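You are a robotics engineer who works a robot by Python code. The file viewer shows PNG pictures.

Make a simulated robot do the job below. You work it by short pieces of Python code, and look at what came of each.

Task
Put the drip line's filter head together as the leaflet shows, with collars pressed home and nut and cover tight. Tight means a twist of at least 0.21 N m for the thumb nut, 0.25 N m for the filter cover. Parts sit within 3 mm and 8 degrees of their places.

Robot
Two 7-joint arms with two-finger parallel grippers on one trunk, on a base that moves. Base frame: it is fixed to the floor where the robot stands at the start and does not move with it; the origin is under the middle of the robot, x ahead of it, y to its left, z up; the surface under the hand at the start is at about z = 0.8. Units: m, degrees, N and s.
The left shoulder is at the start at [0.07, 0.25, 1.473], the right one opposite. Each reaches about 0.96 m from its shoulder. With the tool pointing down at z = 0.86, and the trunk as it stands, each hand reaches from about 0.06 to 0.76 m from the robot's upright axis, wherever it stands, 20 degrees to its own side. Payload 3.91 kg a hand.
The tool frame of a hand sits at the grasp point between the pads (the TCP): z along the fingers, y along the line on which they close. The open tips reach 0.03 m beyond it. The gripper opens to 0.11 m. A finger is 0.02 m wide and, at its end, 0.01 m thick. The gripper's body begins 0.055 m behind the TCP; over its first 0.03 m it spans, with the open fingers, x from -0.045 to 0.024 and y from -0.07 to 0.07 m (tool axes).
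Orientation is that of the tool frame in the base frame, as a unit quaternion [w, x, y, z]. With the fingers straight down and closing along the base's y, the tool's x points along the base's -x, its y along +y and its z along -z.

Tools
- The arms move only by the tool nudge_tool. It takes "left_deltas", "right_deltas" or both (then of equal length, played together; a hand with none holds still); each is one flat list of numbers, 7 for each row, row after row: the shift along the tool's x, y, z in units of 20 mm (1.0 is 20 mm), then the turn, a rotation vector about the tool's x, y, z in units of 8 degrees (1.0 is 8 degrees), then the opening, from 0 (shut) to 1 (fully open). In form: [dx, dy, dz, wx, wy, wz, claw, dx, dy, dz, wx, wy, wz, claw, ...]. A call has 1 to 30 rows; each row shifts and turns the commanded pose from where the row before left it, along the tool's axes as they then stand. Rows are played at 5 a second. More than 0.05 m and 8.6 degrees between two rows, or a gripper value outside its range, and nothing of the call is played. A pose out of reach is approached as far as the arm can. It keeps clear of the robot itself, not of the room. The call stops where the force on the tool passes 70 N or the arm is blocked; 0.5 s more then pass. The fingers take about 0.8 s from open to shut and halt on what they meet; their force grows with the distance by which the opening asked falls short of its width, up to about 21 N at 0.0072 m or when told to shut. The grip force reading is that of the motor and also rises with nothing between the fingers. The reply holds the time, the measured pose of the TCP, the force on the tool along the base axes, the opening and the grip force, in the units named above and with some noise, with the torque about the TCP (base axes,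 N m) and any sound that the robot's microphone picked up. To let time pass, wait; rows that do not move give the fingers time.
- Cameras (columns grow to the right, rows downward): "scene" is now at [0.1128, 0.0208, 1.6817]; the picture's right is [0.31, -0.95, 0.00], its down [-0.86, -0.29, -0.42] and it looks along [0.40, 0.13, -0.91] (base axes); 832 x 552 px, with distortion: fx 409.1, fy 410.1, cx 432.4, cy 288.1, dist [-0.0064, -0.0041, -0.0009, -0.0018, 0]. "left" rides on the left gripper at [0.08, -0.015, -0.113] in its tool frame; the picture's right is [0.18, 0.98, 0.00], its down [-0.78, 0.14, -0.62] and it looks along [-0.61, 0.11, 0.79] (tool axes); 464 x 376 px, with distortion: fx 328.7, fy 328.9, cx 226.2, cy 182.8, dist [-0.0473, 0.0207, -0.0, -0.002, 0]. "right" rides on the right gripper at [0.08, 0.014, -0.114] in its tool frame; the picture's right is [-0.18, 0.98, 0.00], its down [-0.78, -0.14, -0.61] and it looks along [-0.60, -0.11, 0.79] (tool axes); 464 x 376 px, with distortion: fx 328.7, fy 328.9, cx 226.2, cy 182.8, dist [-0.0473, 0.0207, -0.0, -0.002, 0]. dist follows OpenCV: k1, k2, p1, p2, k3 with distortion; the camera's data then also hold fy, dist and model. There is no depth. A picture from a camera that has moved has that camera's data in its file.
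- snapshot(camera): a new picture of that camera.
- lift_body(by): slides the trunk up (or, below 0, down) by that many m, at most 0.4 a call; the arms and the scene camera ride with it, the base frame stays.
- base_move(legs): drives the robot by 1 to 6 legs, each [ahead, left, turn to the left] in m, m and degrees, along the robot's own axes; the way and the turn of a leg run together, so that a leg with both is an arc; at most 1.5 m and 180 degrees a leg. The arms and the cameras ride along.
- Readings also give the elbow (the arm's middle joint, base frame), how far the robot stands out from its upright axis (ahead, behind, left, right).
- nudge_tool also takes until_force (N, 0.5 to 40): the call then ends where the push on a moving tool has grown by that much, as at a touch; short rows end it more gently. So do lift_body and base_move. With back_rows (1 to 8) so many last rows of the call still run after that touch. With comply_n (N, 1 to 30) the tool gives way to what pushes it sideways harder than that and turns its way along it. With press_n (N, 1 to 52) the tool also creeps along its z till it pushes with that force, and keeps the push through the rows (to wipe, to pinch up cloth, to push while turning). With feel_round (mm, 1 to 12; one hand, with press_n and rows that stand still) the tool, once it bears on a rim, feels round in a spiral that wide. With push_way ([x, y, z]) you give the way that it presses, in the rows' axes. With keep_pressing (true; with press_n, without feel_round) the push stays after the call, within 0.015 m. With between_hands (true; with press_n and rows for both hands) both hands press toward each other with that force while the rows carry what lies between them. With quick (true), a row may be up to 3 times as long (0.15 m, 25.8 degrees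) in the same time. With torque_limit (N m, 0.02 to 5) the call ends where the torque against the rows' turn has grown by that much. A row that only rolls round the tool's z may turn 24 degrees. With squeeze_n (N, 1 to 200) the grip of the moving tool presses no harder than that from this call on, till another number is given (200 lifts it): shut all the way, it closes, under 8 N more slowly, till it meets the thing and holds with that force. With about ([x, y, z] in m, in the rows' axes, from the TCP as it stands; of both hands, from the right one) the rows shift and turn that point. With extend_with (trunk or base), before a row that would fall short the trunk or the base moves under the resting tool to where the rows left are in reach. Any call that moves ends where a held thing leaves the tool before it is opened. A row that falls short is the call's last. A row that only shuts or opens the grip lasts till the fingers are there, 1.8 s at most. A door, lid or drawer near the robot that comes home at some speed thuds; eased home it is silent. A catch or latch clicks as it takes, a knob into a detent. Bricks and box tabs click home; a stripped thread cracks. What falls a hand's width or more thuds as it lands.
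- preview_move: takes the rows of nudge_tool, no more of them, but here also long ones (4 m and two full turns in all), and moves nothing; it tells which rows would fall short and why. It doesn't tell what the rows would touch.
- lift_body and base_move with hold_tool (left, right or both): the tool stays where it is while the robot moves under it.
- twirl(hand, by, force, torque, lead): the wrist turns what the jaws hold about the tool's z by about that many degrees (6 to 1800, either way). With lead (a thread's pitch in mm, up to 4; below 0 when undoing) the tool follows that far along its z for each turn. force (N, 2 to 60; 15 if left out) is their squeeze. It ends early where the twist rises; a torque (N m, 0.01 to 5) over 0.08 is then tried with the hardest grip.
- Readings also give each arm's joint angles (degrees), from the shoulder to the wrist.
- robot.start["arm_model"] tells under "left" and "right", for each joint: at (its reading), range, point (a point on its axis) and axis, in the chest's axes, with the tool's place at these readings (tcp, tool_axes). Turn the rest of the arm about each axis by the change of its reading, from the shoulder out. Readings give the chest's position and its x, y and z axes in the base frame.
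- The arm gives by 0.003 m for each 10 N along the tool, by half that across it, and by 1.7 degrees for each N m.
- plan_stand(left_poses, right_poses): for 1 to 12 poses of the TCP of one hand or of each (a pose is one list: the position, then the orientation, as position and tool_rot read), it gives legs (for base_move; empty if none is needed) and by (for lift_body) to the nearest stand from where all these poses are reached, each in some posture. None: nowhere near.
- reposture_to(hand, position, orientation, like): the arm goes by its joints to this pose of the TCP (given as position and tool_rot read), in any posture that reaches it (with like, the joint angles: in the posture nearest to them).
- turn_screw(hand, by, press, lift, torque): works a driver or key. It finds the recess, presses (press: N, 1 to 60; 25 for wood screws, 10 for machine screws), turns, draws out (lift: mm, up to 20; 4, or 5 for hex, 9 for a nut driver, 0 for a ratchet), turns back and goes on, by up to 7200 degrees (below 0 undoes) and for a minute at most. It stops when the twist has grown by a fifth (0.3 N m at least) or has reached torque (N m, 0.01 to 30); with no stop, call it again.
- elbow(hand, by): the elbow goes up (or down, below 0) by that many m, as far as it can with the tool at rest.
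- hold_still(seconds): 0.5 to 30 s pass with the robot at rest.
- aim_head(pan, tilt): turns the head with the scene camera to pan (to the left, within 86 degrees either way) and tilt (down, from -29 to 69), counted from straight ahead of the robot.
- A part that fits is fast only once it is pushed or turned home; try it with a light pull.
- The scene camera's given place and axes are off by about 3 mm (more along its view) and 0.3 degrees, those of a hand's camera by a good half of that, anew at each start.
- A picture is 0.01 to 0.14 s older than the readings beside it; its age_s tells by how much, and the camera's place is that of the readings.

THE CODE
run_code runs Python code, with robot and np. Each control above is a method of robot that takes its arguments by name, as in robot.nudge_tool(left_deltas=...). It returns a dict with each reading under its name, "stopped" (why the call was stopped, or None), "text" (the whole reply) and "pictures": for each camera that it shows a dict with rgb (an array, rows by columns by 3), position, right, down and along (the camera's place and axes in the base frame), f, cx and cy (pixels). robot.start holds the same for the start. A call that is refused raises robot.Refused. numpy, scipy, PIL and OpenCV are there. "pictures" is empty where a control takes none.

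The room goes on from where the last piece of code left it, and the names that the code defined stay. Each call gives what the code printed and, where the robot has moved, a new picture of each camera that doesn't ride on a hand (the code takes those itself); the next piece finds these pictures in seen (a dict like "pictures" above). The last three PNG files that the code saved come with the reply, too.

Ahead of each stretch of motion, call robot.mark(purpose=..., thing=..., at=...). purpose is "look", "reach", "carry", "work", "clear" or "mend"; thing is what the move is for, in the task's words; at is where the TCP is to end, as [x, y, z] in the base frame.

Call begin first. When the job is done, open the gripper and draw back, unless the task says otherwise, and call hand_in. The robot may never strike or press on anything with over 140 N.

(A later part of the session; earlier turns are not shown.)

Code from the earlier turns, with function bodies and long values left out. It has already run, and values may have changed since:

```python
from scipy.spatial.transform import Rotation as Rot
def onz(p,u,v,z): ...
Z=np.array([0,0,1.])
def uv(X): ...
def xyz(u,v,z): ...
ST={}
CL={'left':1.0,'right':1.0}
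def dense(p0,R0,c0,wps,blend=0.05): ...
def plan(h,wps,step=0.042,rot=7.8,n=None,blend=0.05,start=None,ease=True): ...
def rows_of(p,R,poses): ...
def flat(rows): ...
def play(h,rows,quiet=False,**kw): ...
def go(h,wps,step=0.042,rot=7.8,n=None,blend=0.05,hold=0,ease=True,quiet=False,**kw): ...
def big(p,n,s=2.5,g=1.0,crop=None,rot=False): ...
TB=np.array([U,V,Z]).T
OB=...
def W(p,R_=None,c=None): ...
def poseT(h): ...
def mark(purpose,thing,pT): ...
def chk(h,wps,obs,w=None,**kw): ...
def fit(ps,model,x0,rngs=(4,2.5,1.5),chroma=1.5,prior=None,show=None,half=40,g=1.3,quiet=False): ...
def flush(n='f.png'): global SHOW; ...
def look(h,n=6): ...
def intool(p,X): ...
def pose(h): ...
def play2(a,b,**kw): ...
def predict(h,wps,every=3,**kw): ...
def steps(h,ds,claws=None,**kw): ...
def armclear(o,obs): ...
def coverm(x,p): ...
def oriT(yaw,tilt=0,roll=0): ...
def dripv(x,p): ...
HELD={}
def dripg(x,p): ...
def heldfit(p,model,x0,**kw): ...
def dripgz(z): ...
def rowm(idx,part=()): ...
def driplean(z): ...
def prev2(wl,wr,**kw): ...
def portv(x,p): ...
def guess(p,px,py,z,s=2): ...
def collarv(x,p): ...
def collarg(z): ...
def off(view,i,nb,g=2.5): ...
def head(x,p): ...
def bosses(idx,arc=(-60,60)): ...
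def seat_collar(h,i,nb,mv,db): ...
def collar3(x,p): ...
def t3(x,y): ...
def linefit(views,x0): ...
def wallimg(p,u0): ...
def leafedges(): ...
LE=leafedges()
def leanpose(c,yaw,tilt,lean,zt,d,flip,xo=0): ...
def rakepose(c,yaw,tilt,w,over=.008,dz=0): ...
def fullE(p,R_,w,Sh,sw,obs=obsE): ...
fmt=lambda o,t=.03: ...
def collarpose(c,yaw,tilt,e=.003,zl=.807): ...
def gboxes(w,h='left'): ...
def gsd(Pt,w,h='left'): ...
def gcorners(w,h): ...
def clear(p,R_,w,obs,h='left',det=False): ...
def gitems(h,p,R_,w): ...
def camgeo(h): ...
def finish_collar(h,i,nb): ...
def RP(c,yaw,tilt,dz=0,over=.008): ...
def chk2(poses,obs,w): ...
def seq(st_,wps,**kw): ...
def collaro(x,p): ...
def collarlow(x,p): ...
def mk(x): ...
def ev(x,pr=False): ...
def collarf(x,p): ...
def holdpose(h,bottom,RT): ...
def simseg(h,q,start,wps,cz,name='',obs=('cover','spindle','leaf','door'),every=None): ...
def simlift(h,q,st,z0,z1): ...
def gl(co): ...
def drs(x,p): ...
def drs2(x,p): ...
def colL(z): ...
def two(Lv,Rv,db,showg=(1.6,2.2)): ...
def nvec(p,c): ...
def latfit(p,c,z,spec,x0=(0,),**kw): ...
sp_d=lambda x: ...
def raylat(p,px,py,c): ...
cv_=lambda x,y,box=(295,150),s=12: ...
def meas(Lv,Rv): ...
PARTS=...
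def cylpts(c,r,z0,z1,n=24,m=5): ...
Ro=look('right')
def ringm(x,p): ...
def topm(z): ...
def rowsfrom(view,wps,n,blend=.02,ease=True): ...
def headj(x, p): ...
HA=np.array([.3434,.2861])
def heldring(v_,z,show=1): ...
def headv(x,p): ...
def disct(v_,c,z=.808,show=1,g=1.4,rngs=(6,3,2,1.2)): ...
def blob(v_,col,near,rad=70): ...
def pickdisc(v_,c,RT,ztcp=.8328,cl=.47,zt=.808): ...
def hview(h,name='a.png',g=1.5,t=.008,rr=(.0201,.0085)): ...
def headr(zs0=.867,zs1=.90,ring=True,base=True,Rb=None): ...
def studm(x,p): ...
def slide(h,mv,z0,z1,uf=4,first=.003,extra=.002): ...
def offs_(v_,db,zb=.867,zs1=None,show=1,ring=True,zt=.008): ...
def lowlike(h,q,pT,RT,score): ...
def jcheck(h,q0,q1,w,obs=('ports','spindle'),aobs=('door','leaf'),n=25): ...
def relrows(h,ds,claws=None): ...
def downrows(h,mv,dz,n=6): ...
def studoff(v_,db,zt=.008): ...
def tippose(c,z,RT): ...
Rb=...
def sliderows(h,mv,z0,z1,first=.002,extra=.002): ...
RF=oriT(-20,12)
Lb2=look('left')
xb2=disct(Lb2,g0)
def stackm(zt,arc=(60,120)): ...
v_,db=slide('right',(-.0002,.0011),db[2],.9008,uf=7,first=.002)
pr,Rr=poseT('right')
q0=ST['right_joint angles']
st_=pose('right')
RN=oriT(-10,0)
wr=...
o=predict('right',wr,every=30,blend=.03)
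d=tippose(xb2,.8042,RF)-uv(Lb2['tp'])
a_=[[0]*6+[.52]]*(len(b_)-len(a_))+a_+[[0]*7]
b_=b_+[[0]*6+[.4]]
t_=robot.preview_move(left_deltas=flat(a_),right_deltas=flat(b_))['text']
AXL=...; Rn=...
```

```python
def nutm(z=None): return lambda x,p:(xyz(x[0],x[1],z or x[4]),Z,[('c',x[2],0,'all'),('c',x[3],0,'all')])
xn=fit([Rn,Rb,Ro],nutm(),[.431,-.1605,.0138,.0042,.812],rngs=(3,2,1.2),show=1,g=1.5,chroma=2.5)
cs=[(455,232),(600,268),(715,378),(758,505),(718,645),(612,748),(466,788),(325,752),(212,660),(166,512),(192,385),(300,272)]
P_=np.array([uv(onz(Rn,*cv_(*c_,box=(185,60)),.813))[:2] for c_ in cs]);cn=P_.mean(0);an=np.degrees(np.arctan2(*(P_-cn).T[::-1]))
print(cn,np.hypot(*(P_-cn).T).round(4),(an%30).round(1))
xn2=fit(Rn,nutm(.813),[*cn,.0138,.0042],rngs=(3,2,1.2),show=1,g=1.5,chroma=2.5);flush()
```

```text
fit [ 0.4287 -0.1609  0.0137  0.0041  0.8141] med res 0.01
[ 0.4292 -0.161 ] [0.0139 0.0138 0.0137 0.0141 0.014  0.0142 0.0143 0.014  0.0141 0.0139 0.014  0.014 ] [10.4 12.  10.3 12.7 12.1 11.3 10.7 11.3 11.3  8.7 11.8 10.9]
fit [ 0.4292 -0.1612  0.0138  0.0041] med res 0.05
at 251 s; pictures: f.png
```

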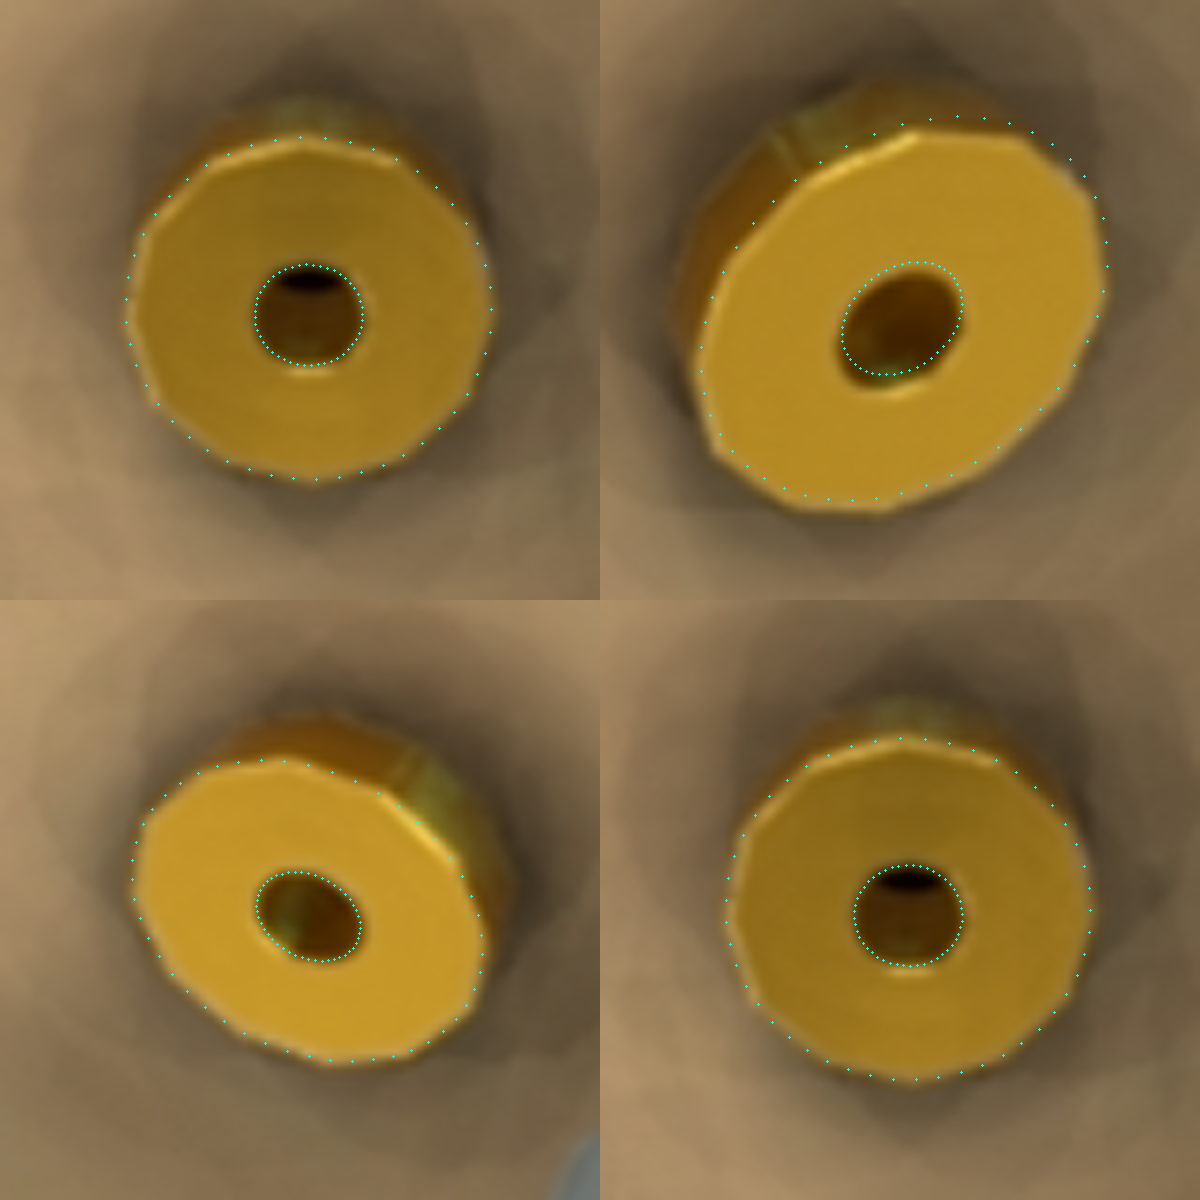

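```python
RL2=oriT(-65,12.1);RN=oriT(-4,0);cn=np.array([.4288,-.1611])
wl=[W([.745,.305,.88],RF,0),W([.64,.32,.95],oriT(-30,12.1),0),W([.44,.305,.99],oriT(-58,12.1),0),W(holdpose('left',[*HA,.955],RL2),RL2,0)]
chk('left',wl,['spindle','orange'],w=.04);o=predict('left',wl,every=3);armclear(o,['cover','leaf'])
a_,ps=plan('left',wl,step=.036);print([np.round(uv(q+Q@HELD['left']),3) for q,Q,c in ps[-5:]])
p_=Rn['tp']+[0,0,-.001]
b_=plan('right',[W([*cn,.85],RN,.38),W([*cn,.8335],RN,.35)],n=9,blend=.02,start=(p_,Rn['tR']))[0]
b_=b_+[[0]*6+[.35]]*(len(a_)-len(b_))
t_=robot.preview_move(left_deltas=flat(a_),right_deltas=flat(b_))['text'];print(len(a_),t_)
if t_.startswith('every'):
    mark('carry','third blue disc to the spindle (right hand: down to the thumb nut)',[*HA,.944])
    r=play2(a_,b_)
    Lh10,db=hview('left');print('axis',TB.T@Lh10['tR']@AXL)
    a=fit(Lh10,stackm(.912),HA,rngs=(3,2,1.2),show=1,g=1.6,chroma=2.5);b=disct(Lh10,db[:2],db[2]+.008,rngs=(2,1.2));print((a-b)*1000)
    Rn2=look('right');xn2=fit(Rn2,nutm(.814),[*cn,.0138,.0042],rngs=(6,3,2,1.2),show=1,g=1.5,chroma=2.5);print(uv(Rn2['tp']),intool(Rn2,xyz(*xn2[:2],.8))*1000);flush();big(Rn2,'b.png',6,1.5,(150,70,310,190))
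```

```text
clearance {'wall': 29.4, 'table': 9.2, 'leaf': 38.4, 'spindle': 13.3, 'orange': 34.0}
0 [ 55.   9. -61.  34.  52. -61.   1.] elbow [0.378 0.431 1.157] wrist [0.711 0.318 1.041]
3 [ 50.  27. -61.  74.  52. -75.  11.] elbow [0.33  0.554 1.149] wrist [0.628 0.335 1.119]
6 [ 45.  39. -63. 100.  54. -80.  10.] elbow [0.28  0.624 1.154] wrist [0.518 0.34  1.154]
9 [ 41.  47. -66. 121.  54. -81.   7.] elbow [0.238 0.666 1.163] wrist [0.407 0.337 1.174]
12 [ 36.  50. -70. 132.  48. -82.  10.] elbow [0.211 0.679 1.159] wrist [0.325 0.327 1.174]
arm clearance {'cover': 166, 'leaf': 60}
[array([0.452, 0.301, 0.953]), array([0.418, 0.297, 0.956]), array([0.383, 0.292, 0.956]), array([0.357, 0.288, 0.955]), array([0.343, 0.286, 0.955])]
15 every row is in reach
t=254.2 stopped=None
 left uvz=[0.3397 0.2943 0.9871] tilt=11.9 F=[-0.3, -0.5, 0.0] T=[0.0, 0.0, 0.03] w=0.0387 g=20.8 q=[35.8, 50.0, -69.7, 133.0, 47.7, -82.7, 10.1]
 right uvz=[ 0.4281 -0.1601  0.8334] tilt=0.3 F=[0.0, -0.2, 0.5] T=[-0.01, -0.01, 0.0] w=0.0387 g=0.1 q=[27.3, 50.8, -62.8, 101.9, 48.4, -73.5, 51.8]
  | left joints allow a turn about the tool's z of: [220.0, -210.0]
  | right joints allow a turn about the tool's z of: [180.0, -240.0]
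elbows [0.2093 0.6822 1.1605] [ 0.1756 -0.4132  1.1394]
bottom [0.3422 0.2897 0.9544]
axis [ 0.0002 -0.004   1.    ]
fit [0.3432 0.2849] med res 0.00
fit [0.342  0.2894] med res 0.00
[ 1.1645 -4.5221]
fit [ 0.4283 -0.1603  0.0136  0.0041] med res 0.10
[ 0.4281 -0.1599  0.8328] [ 0.0165 -0.4628 32.8307]
at 254 s; pictures: scene, a.png, f.png, b.png
```

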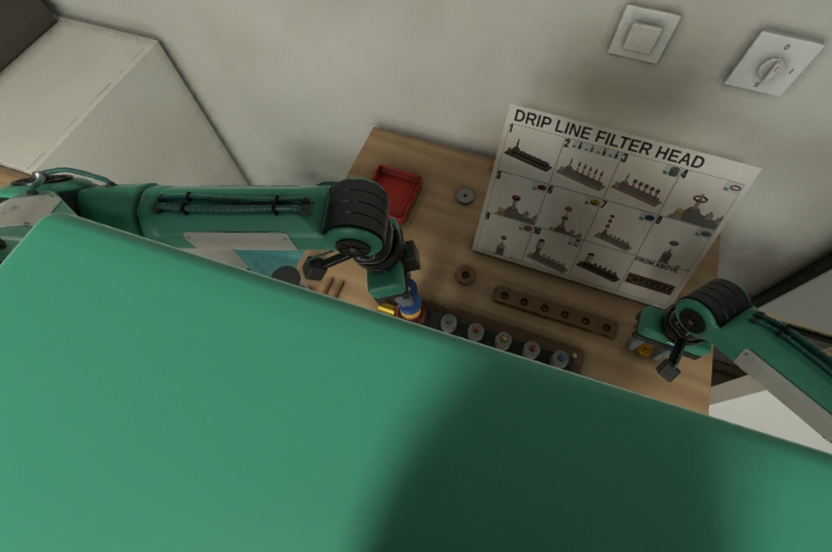

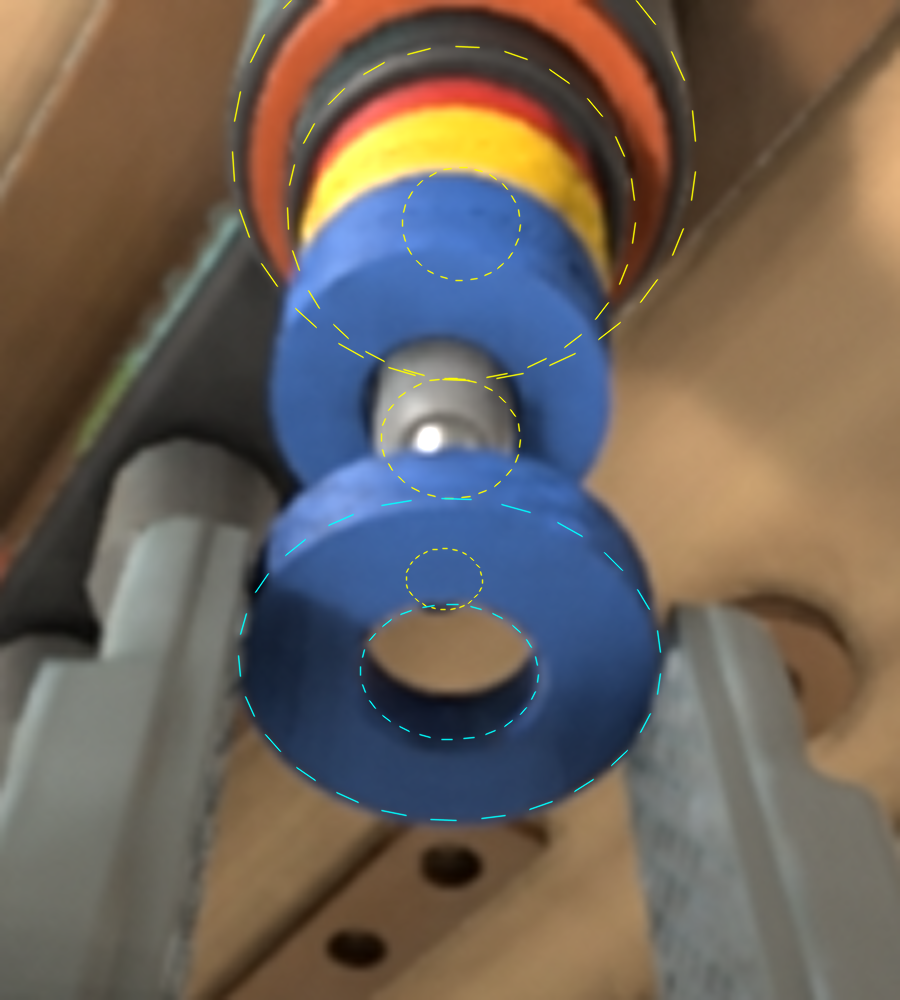

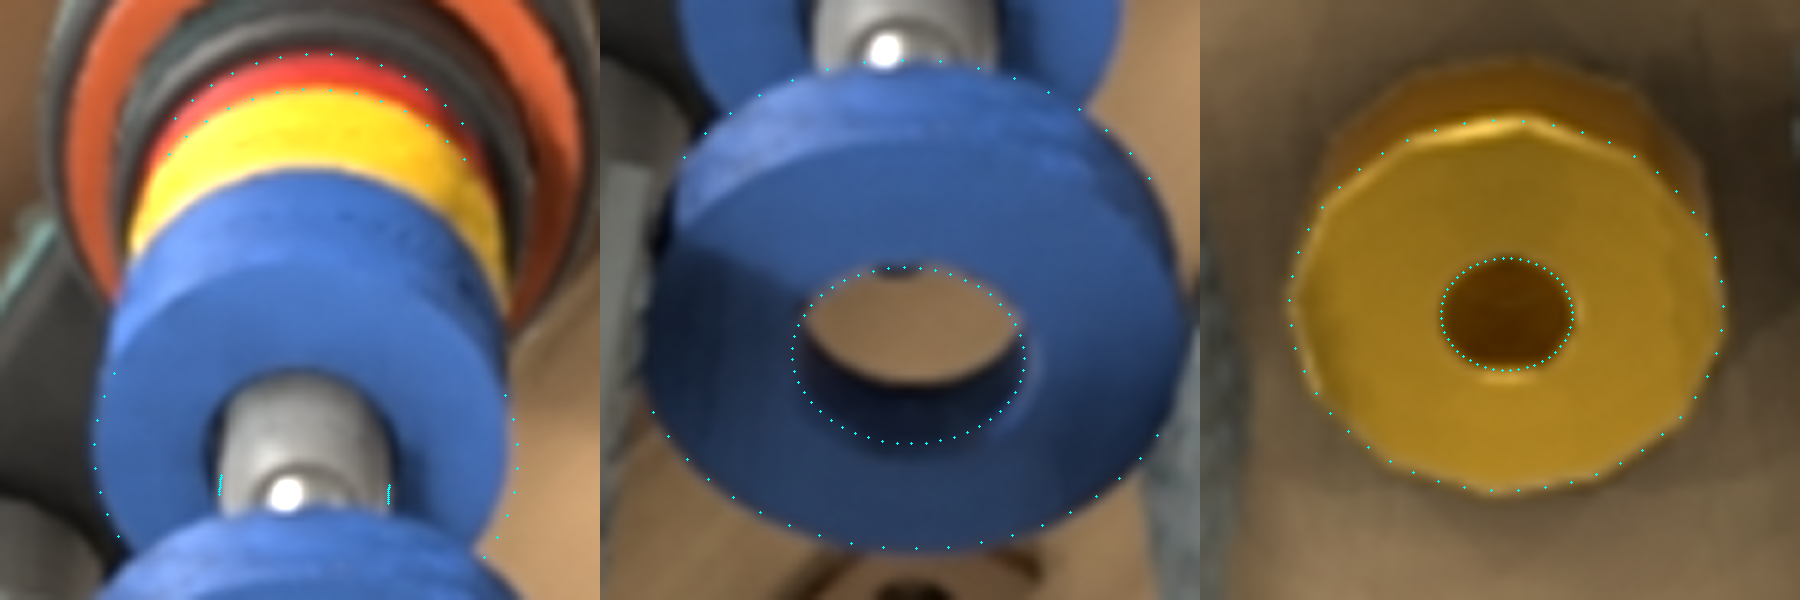

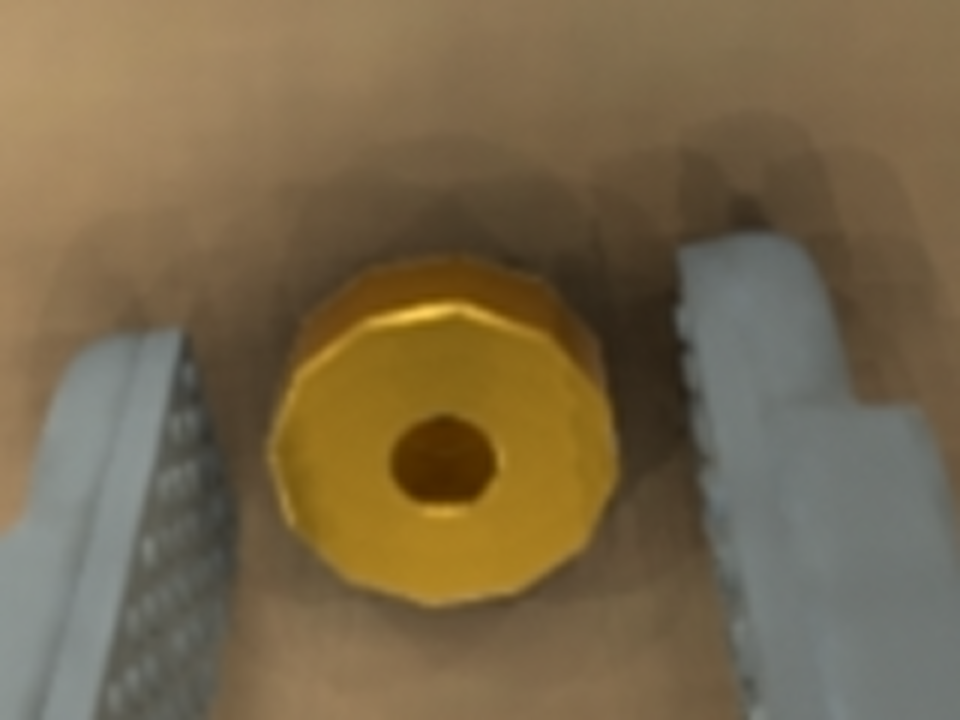

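```python
a_=relrows('left',[[.0005,-.002,-.003],[.0002,-.0012,-.004],[0,0,-.005],[0,0,-.005],[0,0,-.005],[0,0,-.004],[0,0,-.002]])
b_=[[0]*7]*7
r=play2(a_,b_,until_force=4)
Rn3=look('right');xn3=fit(Rn3,nutm(.814),xn2,rngs=(3,2,1.2),show=1,g=1.5,chroma=2.5);HELD['right']=intool(Rn3,xyz(*xn3[:2],.8));print(uv(Rn3['tp']),HELD['right']*1000)
Lh11,db=hview('left');m1,m2=studoff(Lh11,db)
```

```text
t=256.8 stopped=None
 left uvz=[0.3428 0.2863 0.9602] tilt=12.0 F=[0.2, 0.7, 0.2] T=[-0.03, -0.01, -0.01] w=0.0387 g=20.7 q=[34.1, 48.2, -71.2, 129.6, 44.7, -80.6, 9.3]
 right uvz=[ 0.4283 -0.1601  0.8335] tilt=0.3 F=[-0.5, 0.3, 0.1] T=[0.0, 0.01, 0.0] w=0.0255 g=21.1 q=[27.4, 50.8, -62.8, 101.8, 48.5, -73.6, 51.7]
  | left joints allow a turn about the tool's z of: [220.0, -230.0]
  | right joints allow a turn about the tool's z of: [180.0, -240.0]
elbows [0.2076 0.6737 1.1456] [ 0.1766 -0.4101  1.1413]
fit [ 0.4286 -0.1598  0.0136  0.0041] med res 0.11
[ 0.4283 -0.1599  0.833 ] [-0.1068  0.1309 33.016 ]
bottom [0.3451 0.2828 0.9274]
fit [0.3451 0.2827] med res 0.00
fit [0.3429 0.2855] med res 0.02
fit [0.3427 0.2862] med res 0.00
head [-2.3918  3.5851] stud [-2.14    2.8103]
at 257 s; pictures: scene, a.png, f.png
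```

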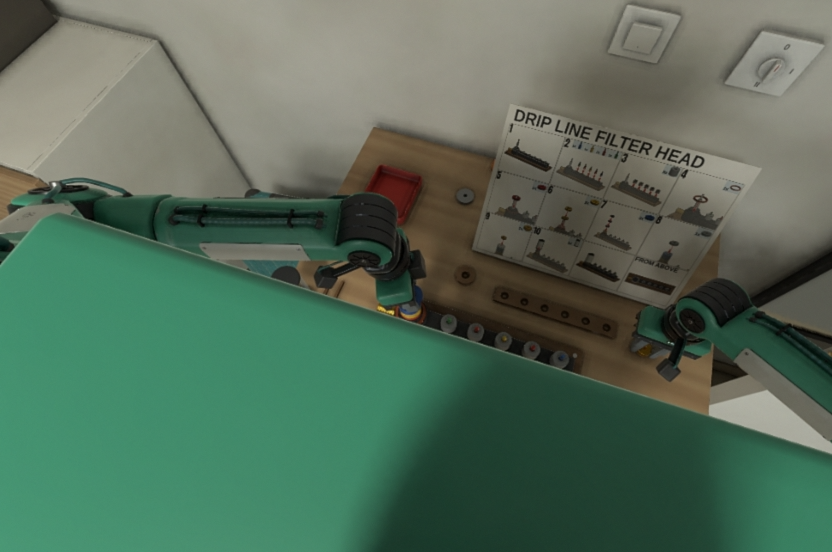

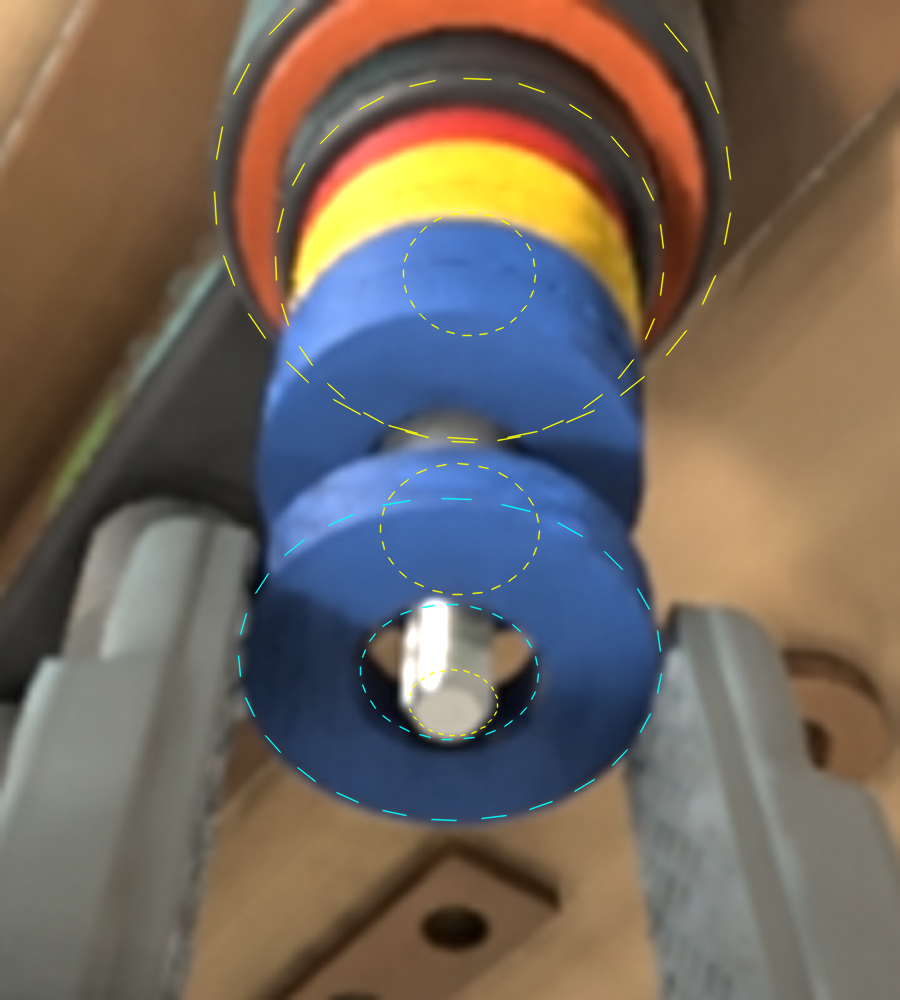

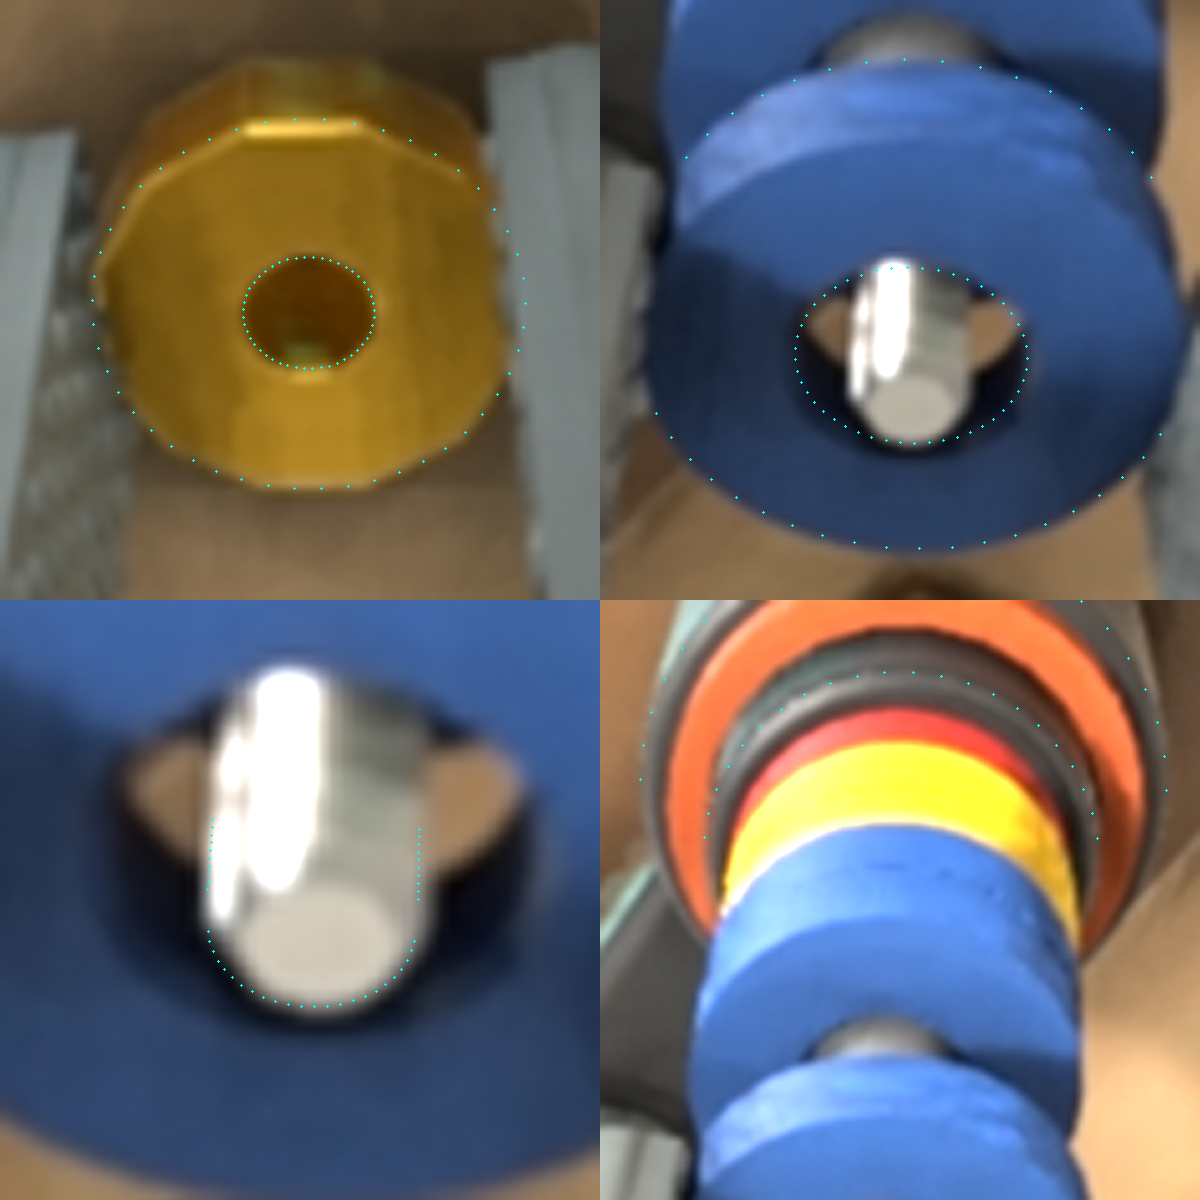

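```python
r=steps('left',[[-.0021,.0028,-.002],[0,0,-.002],[0,0,-.003],[0,0,-.004],[0,0,-.003],[0,0,-.002],[0,0,-.0015]],until_force=6)
v_=look('left');db=uv(v_['tp']+v_['tR']@HELD['left']);print('bottom',db);big(v_,'b.png',7,1.5,(150,30,310,190))
```

```text
t=258.5 stopped=None
 left uvz=[0.3399 0.2891 0.9445] tilt=12.1 F=[0.2, -0.1, 3.3] T=[-0.04, -0.03, 0.0] w=0.0387 g=20.2 q=[32.6, 48.5, -71.9, 128.4, 43.0, -78.5, 8.6]
  | left joints allow a turn about the tool's z of: [220.0, -230.0]
bottom [0.3428 0.2843 0.9117]
at 259 s; pictures: scene, b.png
```

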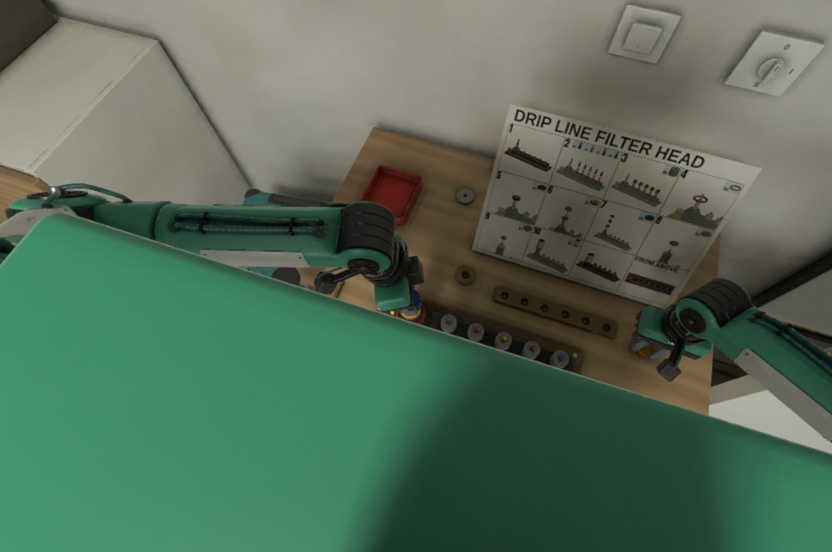

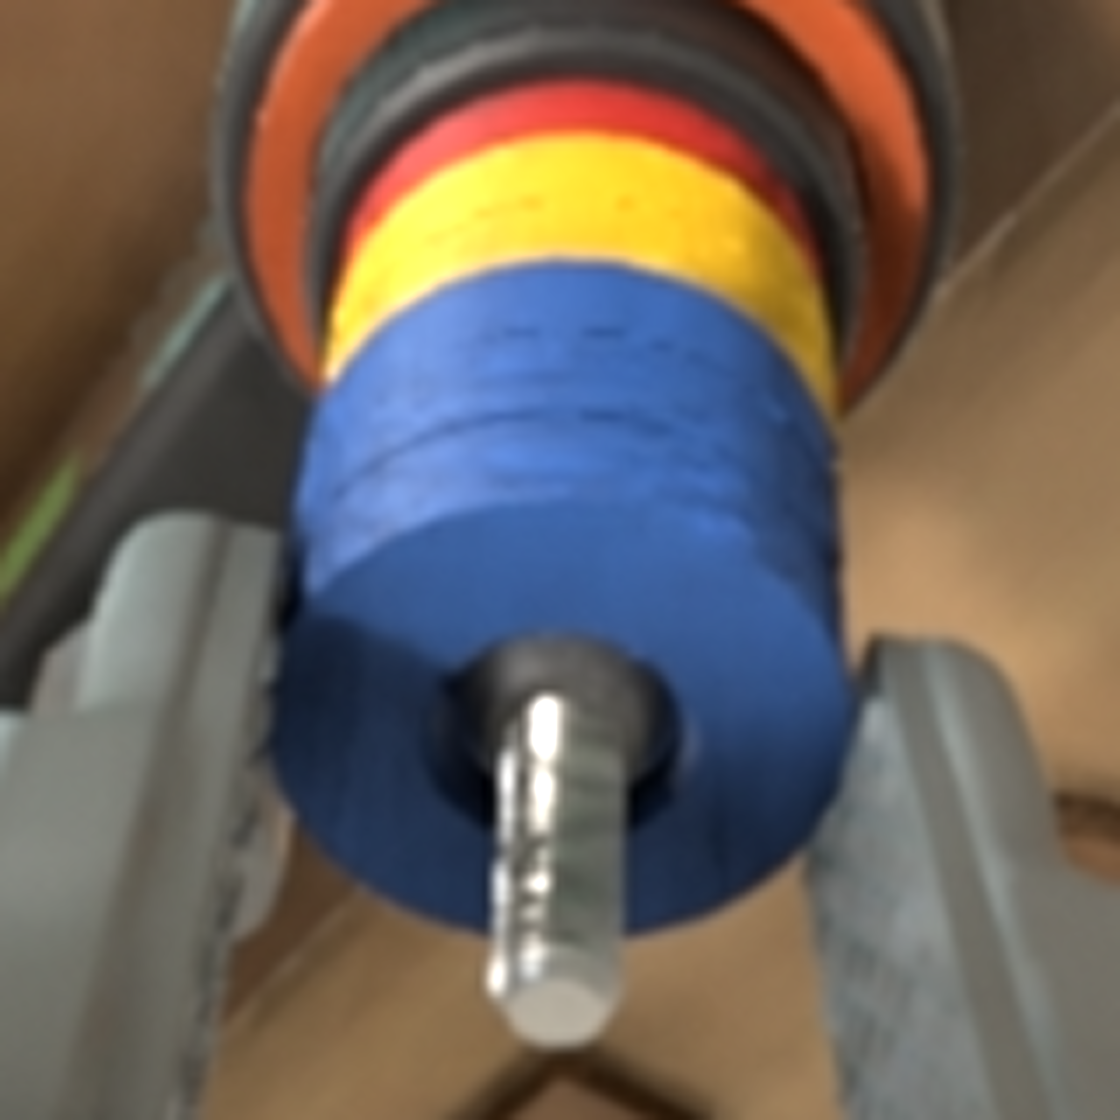

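```python
pl,Rl=poseT('left')
mark('clear','blue disc on the spindle',[*pl[:2],.997])
r=play('left',[[0]*6+[.47]])
OB['stack']=cylpts(HA,.0205,.867,.921,24,6)
for yw in (-65,-90):
    for tl in (4,6,8,10):
        R_=oriT(yw,tl);out=[]
        for z in (.803,.845):
            p_=tippose(PARTS['plate'],z,R_);c_=clear(p_,R_,.055,['orange']);out.append(round(min(c_['leaf'],(gsd((LE-p_)@R_,.055)).min())*1000))
        q,_=simseg('left',ST['left_joint angles'],pose('left'),[W([*pl[:2],1.0],Rl),W([.58,.33,.95],R_),W(tippose(PARTS['plate'],.845,R_),R_),W(tippose(PARTS['plate'],.803,R_),R_)],1.371,str((yw,tl,out)),obs=('leaf',))
```

```text
t=259.1 stopped=None
 left uvz=[0.3399 0.2899 0.9436] tilt=12.0 F=[0.2, -0.7, 0.2] T=[-0.01, 0.02, 0.02] w=0.0519 g=0.0 q=[32.5, 48.6, -71.9, 128.4, 42.9, -78.4, 8.6]
  | left_mean force: [0.32, 0.07, 1.12]
  | right_mean force: [0.08, 0.14, 0.31]
  | left joints allow a turn about the tool's z of: [220.0, -230.0]
(-65, 4, [16, 16]) [ 53.  14. -70.  48.  59. -70. -33.] elbow [0.36  0.465 1.14 ] margin 13 err 0.000 {'leaf': 28}
(-65, 6, [23, 19]) [ 52.  15. -69.  50.  59. -68. -34.] elbow [0.357 0.472 1.137] margin 13 err 0.000 {'leaf': 35}
(-65, 8, [27, 22]) [ 51.  16. -68.  51.  60. -67. -34.] elbow [0.353 0.479 1.135] margin 13 err 0.000 {'leaf': 42}
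(-65, 10, [30, 24]) [ 51.  17. -68.  52.  61. -66. -35.] elbow [0.349 0.485 1.133] margin 13 err 0.000 {'leaf': 49}
(-90, 4, [18, 19]) [ 54.  14. -73.  46.  63. -70. -59.] elbow [0.367 0.461 1.148] margin 13 err 0.000 {'leaf': 29}
(-90, 6, [25, 26]) [ 54.  14. -72.  46.  65. -69. -61.] elbow [0.365 0.465 1.147] margin 13 err 0.000 {'leaf': 37}
(-90, 8, [33, 31]) [ 54.  15. -71.  46.  66. -68. -62.] elbow [0.363 0.469 1.145] margin 13 err 0.000 {'leaf': 45}
(-90, 10, [41, 35]) [ 53.  15. -70.  46.  68. -67. -63.] elbow [0.361 0.473 1.144] margin 13 err 0.000 {'leaf': 52}
at 259 s; pictures: scene
```

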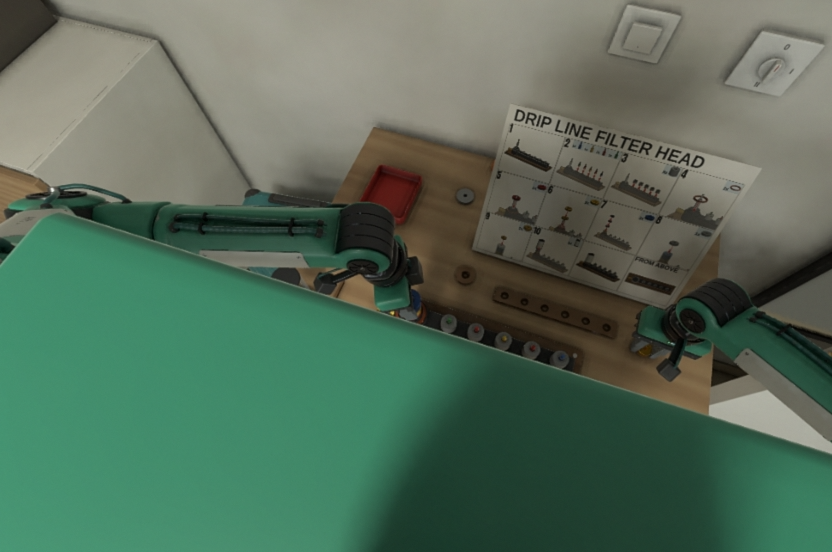

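```python
RPl=oriT(-85,7)
wl=[W([*pl[:2],1.0],Rl,.48),W([.50,.32,.985],oriT(-75,9),.5),W([.645,.305,.91],RPl,.52),W(tippose(PARTS['plate'],.843,RPl),RPl,.52)]
chk('left',wl,['spindle','orange','stack'],blend=.025);o=predict('left',wl,every=30,blend=.025);armclear(o,['cover','leaf'])
mark('reach','grey plate',tippose(PARTS['plate'],.803,RPl))
r=go('left',wl,step=.036,blend=.025)
Lp=look('left');big(Lp,'a.png',2,1.3);big(Lp,'b.png',10,1.5,(180,45,280,145))
```

```text
clearance {'table': 41.8, 'leaf': 29.8, 'spindle': 16.5, 'stack': 4.1}
0 [ 34.  49. -71. 130.  46. -81.   9.] elbow [0.205 0.677 1.149] wrist [0.323 0.325 1.151]
11 [ 55.  18. -71.  54.  64. -72. -52.] elbow [0.365 0.49  1.157] wrist [0.67  0.303 1.061]
arm clearance {'cover': 176, 'leaf': 42}
t=262.5 stopped=None
 left uvz=[0.6715 0.2793 0.8723] tilt=6.8 F=[0.8, -0.5, -1.4] T=[-0.01, -0.03, -0.01] w=0.0569 g=0.1 q=[54.9, 18.2, -71.0, 55.6, 64.3, -72.5, -51.1]
  | left joints allow a turn about the tool's z of: [120.0, -260.0]
at 263 s; pictures: scene, a.png, b.png
```

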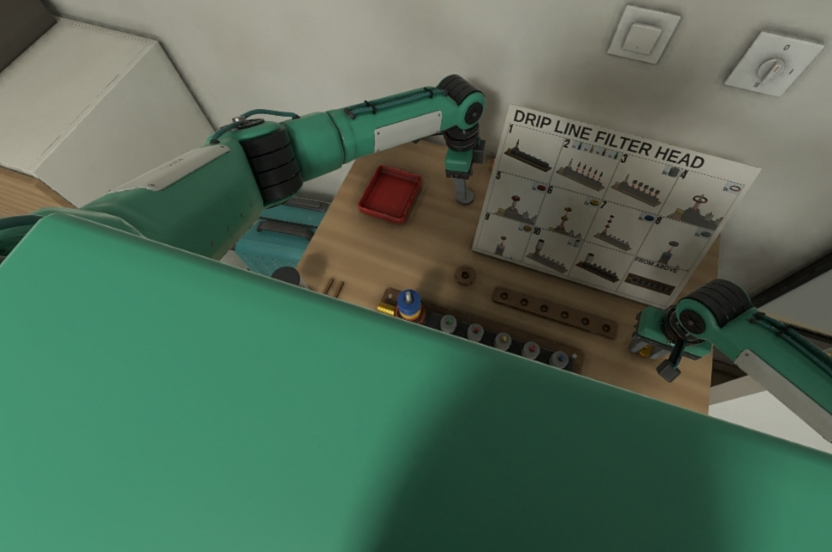

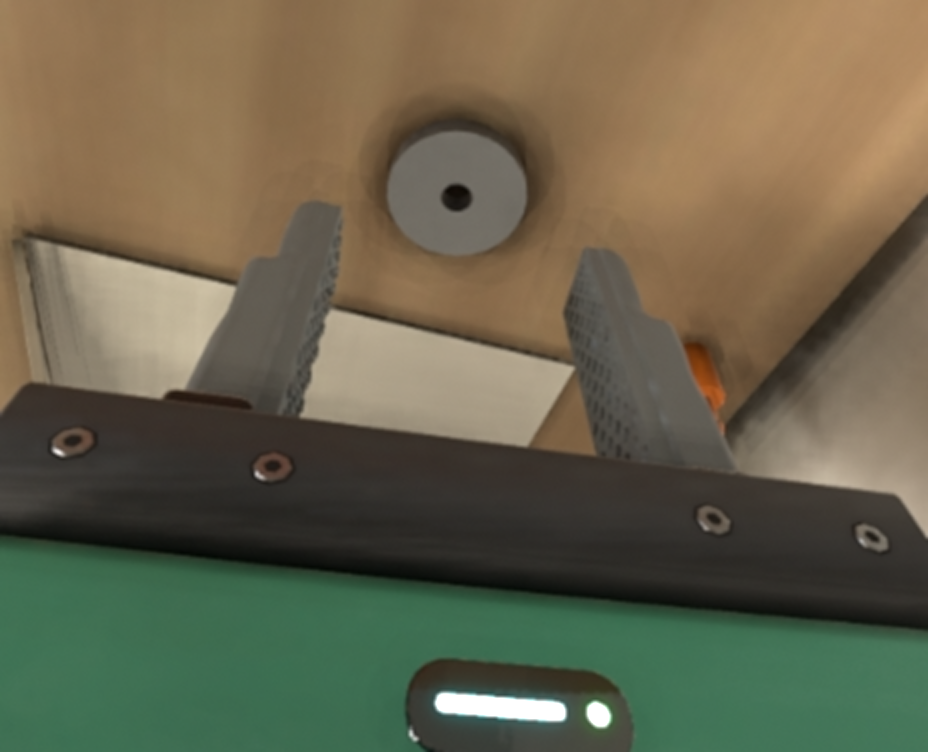

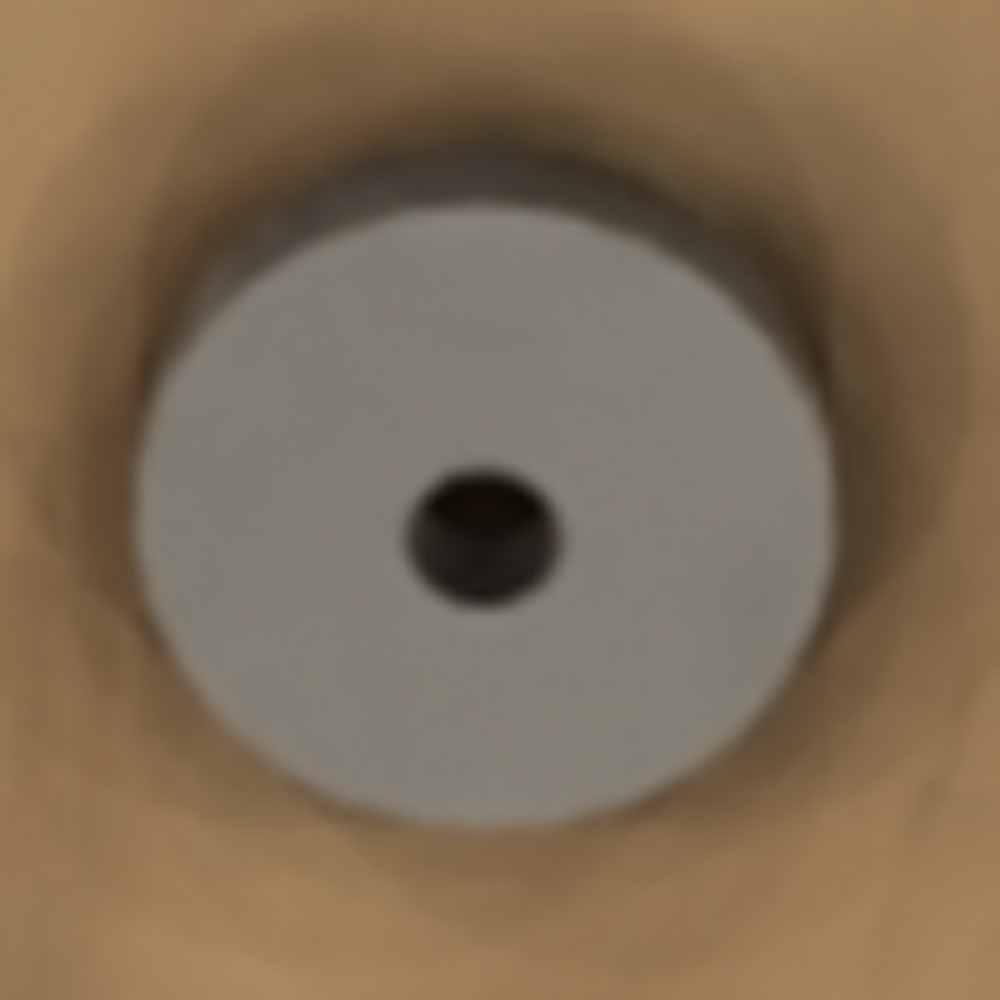

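```python
g0=guess(Lp,457,195,.808)
xp=fit(Lp,lambda x,p:(xyz(x[0],x[1],.808),Z,[('c',x[2],0,'all'),('c',x[3],0,'all')]),[*g0,.02,.0046],rngs=(4,2,1.2),show=1,g=1.5)
PR=xp[2:].copy()
def platet(v_,c,z,show=1,rngs=(6,3,2,1.2)): return fit(v_,lambda x,p:(xyz(x[0],x[1],z),Z,[('c',PR[0],0,[(-55,55),(130,230)]),('c',PR[1],0,'all')]),c,rngs=rngs,show=show,g=1.5)
cmd=tippose(PARTS['plate'],.843,RPl);print(cmd,uv(Lp['tp']))
start=((Lp['tp']+TB@cmd)/2,Lp['tR'])
rows=plan('left',[W(tippose(xp[:2],.825,RPl),RPl,.5),W(tippose(xp[:2],.8035,RPl),RPl,.47)],n=6,blend=.02,start=start)[0]+[[0]*7]
r=play('left',rows)
v2=look('left');x=platet(v2,xp[:2],.808);HELD['left']=intool(v2,xyz(*x,.8));AXL=v2['tR'].T@Z;print('tcp',uv(v2['tp']),'tip z',(v2['tp']+v2['tR']@[0,0,.03])[2],'held',HELD['left']*1000,AXL);flush()
```

```text
fit [0.6709 0.2725 0.02   0.0043] med res 0.04
[0.6717 0.2796 0.8728] [0.6714 0.2793 0.8735]
t=264.8 stopped=None
 left uvz=[0.6696 0.2752 0.8315] tilt=7.0 F=[1.0, -0.5, 2.1] T=[-0.02, 0.05, 0.01] w=0.0391 g=20.9 q=[52.8, 15.0, -71.0, 48.7, 63.2, -67.9, -54.5]
  | left joints allow a turn about the tool's z of: [120.0, -240.0]
fit [0.6709 0.2721] med res 0.06
tcp [0.6707 0.275  0.832 ] tip z 0.802192549630703 held [ 1.0753 -0.1831 32.0759] [-0.1218  0.0066 -0.9925]
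at 265 s; pictures: scene, f.png
```

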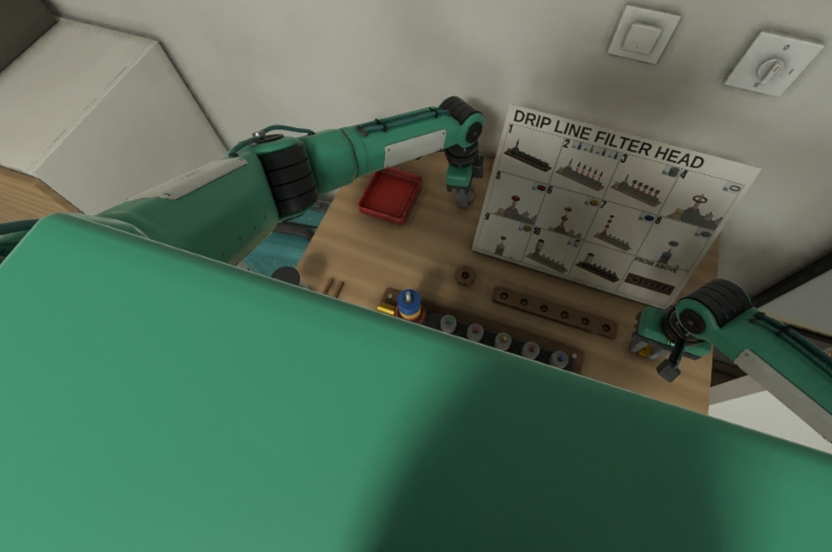

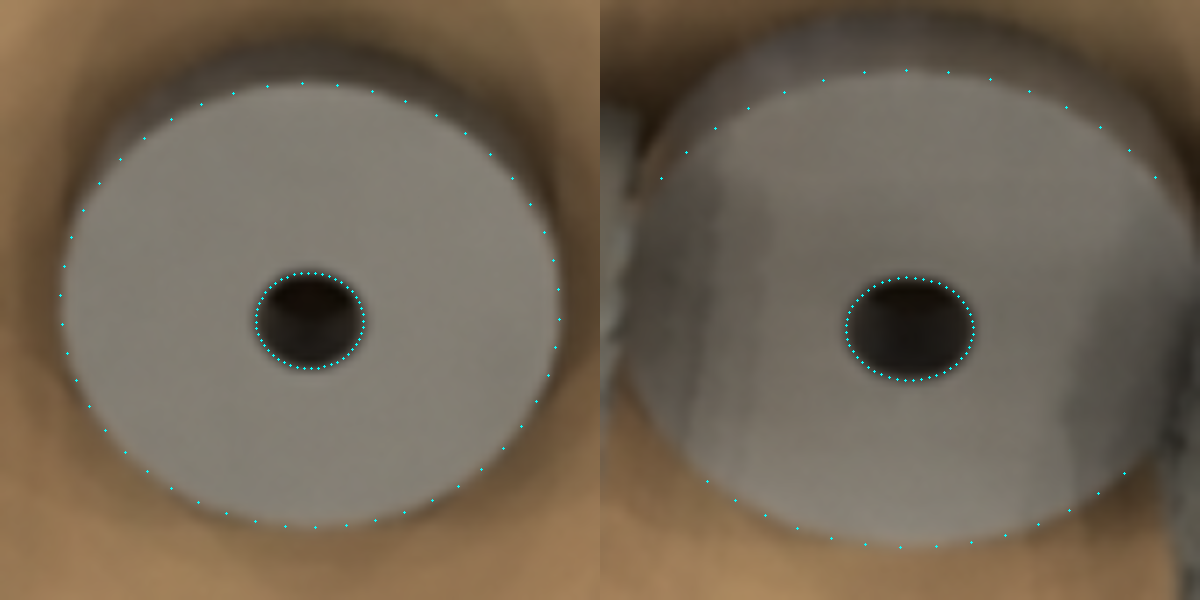

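```python
RPl2=oriT(-65,7)
wl=[W([.665,.285,.875],RPl,0),W([.58,.315,.95],oriT(-80,7),0),W([.44,.305,.99],oriT(-68,7),0),W(holdpose('left',[*HA,.953],RPl2),RPl2,0)]
chk('left',wl,['spindle','orange'],w=.04);o=predict('left',wl,every=30);armclear(o,['cover','leaf'])
def eased(h,wps,step=.036,rot=7.8,tail=(.8,.55,.35,.2,.1,.04),blend=.05,start=None):
    p0_,R0_=pose(h) if start is None else start
    D,lerp=dense(p0_,R0_,CL[h],wps,blend)
    cost=np.r_[0,np.cumsum([max(np.linalg.norm(b[0]-a[0])/step,np.degrees(Rot.from_matrix(a[1].T@b[1]).magnitude())/rot,1e-7) for a,b in zip(D,D[1:])])]
    T=cost[-1];k=int(np.ceil(max(T-.55-sum(tail),0)));w=np.r_[.55,np.ones(k),tail];s=np.cumsum(w)/w.sum()*T;ps=[]
    for x in s:
        i=min(max(np.searchsorted(cost,x),1),len(D)-1);t=np.clip((x-cost[i-1])/(cost[i]-cost[i-1]),0,1);ps.append(lerp(D[i-1],D[i],t))
    return rows_of(p0_,R0_,ps),ps
a_,ps=eased('left',wl);print([np.round(uv(q+Q@HELD['left']),3) for q,Q,c in ps[-8:]])
wr=[W([.425,-.157,.885],RN,0),W([.35,-.07,.945],oriT(0,0),0),W([.31,.06,.955],oriT(20,0),0)]
chk('right',wr,['ports'],w=.03);o=predict('right',wr,every=30);armclear(o,['door'])
b_,_=plan('right',wr,n=len(a_)-3);b_+=[[0]*7]*3
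t_=robot.preview_move(left_deltas=flat(a_),right_deltas=flat(b_))['text'];print(len(a_),t_)
if t_.startswith('every'):
    mark('carry','grey plate to the stud (right hand: thumb nut, waiting)',[*HA,.953])
    r=play2(a_,b_)
    Lq,db=hview('left',rr=PR);print('axis',TB.T@Lq['tR']@AXL);big(Lq,'b.png',7,1.6,(150,0,310,160))
```

```text
clearance {'table': 8.0, 'leaf': 25.8, 'spindle': 11.1}
0 [ 54.  17. -71.  52.  64. -70. -53.] elbow [0.361 0.485 1.151] wrist [0.665 0.303 1.042]
10 [ 38.  47. -71. 131.  49. -88.  11.] elbow [0.227 0.664 1.154] wrist [0.333 0.31  1.174]
arm clearance {'cover': 170, 'leaf': 42}
[array([0.447, 0.302, 0.954]), array([0.413, 0.298, 0.956]), array([0.386, 0.293, 0.955]), array([0.367, 0.29 , 0.954]), array([0.355, 0.288, 0.954]), array([0.348, 0.287, 0.953]), array([0.345, 0.286, 0.953]), array([0.343, 0.286, 0.953])]
clearance {'table': 11.7, 'ports': 29.4}
0 [ 28.  51. -62. 104.  50. -76.  53.] elbow [ 0.18  -0.417  1.147] wrist [ 0.427 -0.16   1.046]
8 [  34.   30.  -74.  125.   42. -102.   63.] elbow [ 0.25  -0.301  1.084] wrist [0.31  0.06  1.145]
arm clearance {'door': 49}
16 every row is in reach
t=268.5 stopped=None
 left uvz=[0.3435 0.2906 0.9856] tilt=7.4 F=[-0.5, -0.5, 0.2] T=[0.0, -0.02, -0.01] w=0.0391 g=21.3 q=[38.8, 46.9, -71.7, 131.1, 49.5, -87.9, 11.7]
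 right uvz=[0.3087 0.0595 0.9559] tilt=0.2 F=[0.2, 0.4, 0.5] T=[0.0, -0.02, -0.02] w=0.0255 g=20.6 q=[34.2, 31.2, -74.6, 126.1, 42.1, -101.7, 63.1]
  | left joints allow a turn about the tool's z of: [220.0, -190.0]
  | right joints allow a turn about the tool's z of: [130.0, -280.0]
elbows [0.2293 0.6673 1.1554] [ 0.2472 -0.3021  1.0878]
bottom [0.3452 0.2881 0.9546]
axis [0.0055 0.0109 0.9999]
at 268 s; pictures: scene, a.png, b.png
```

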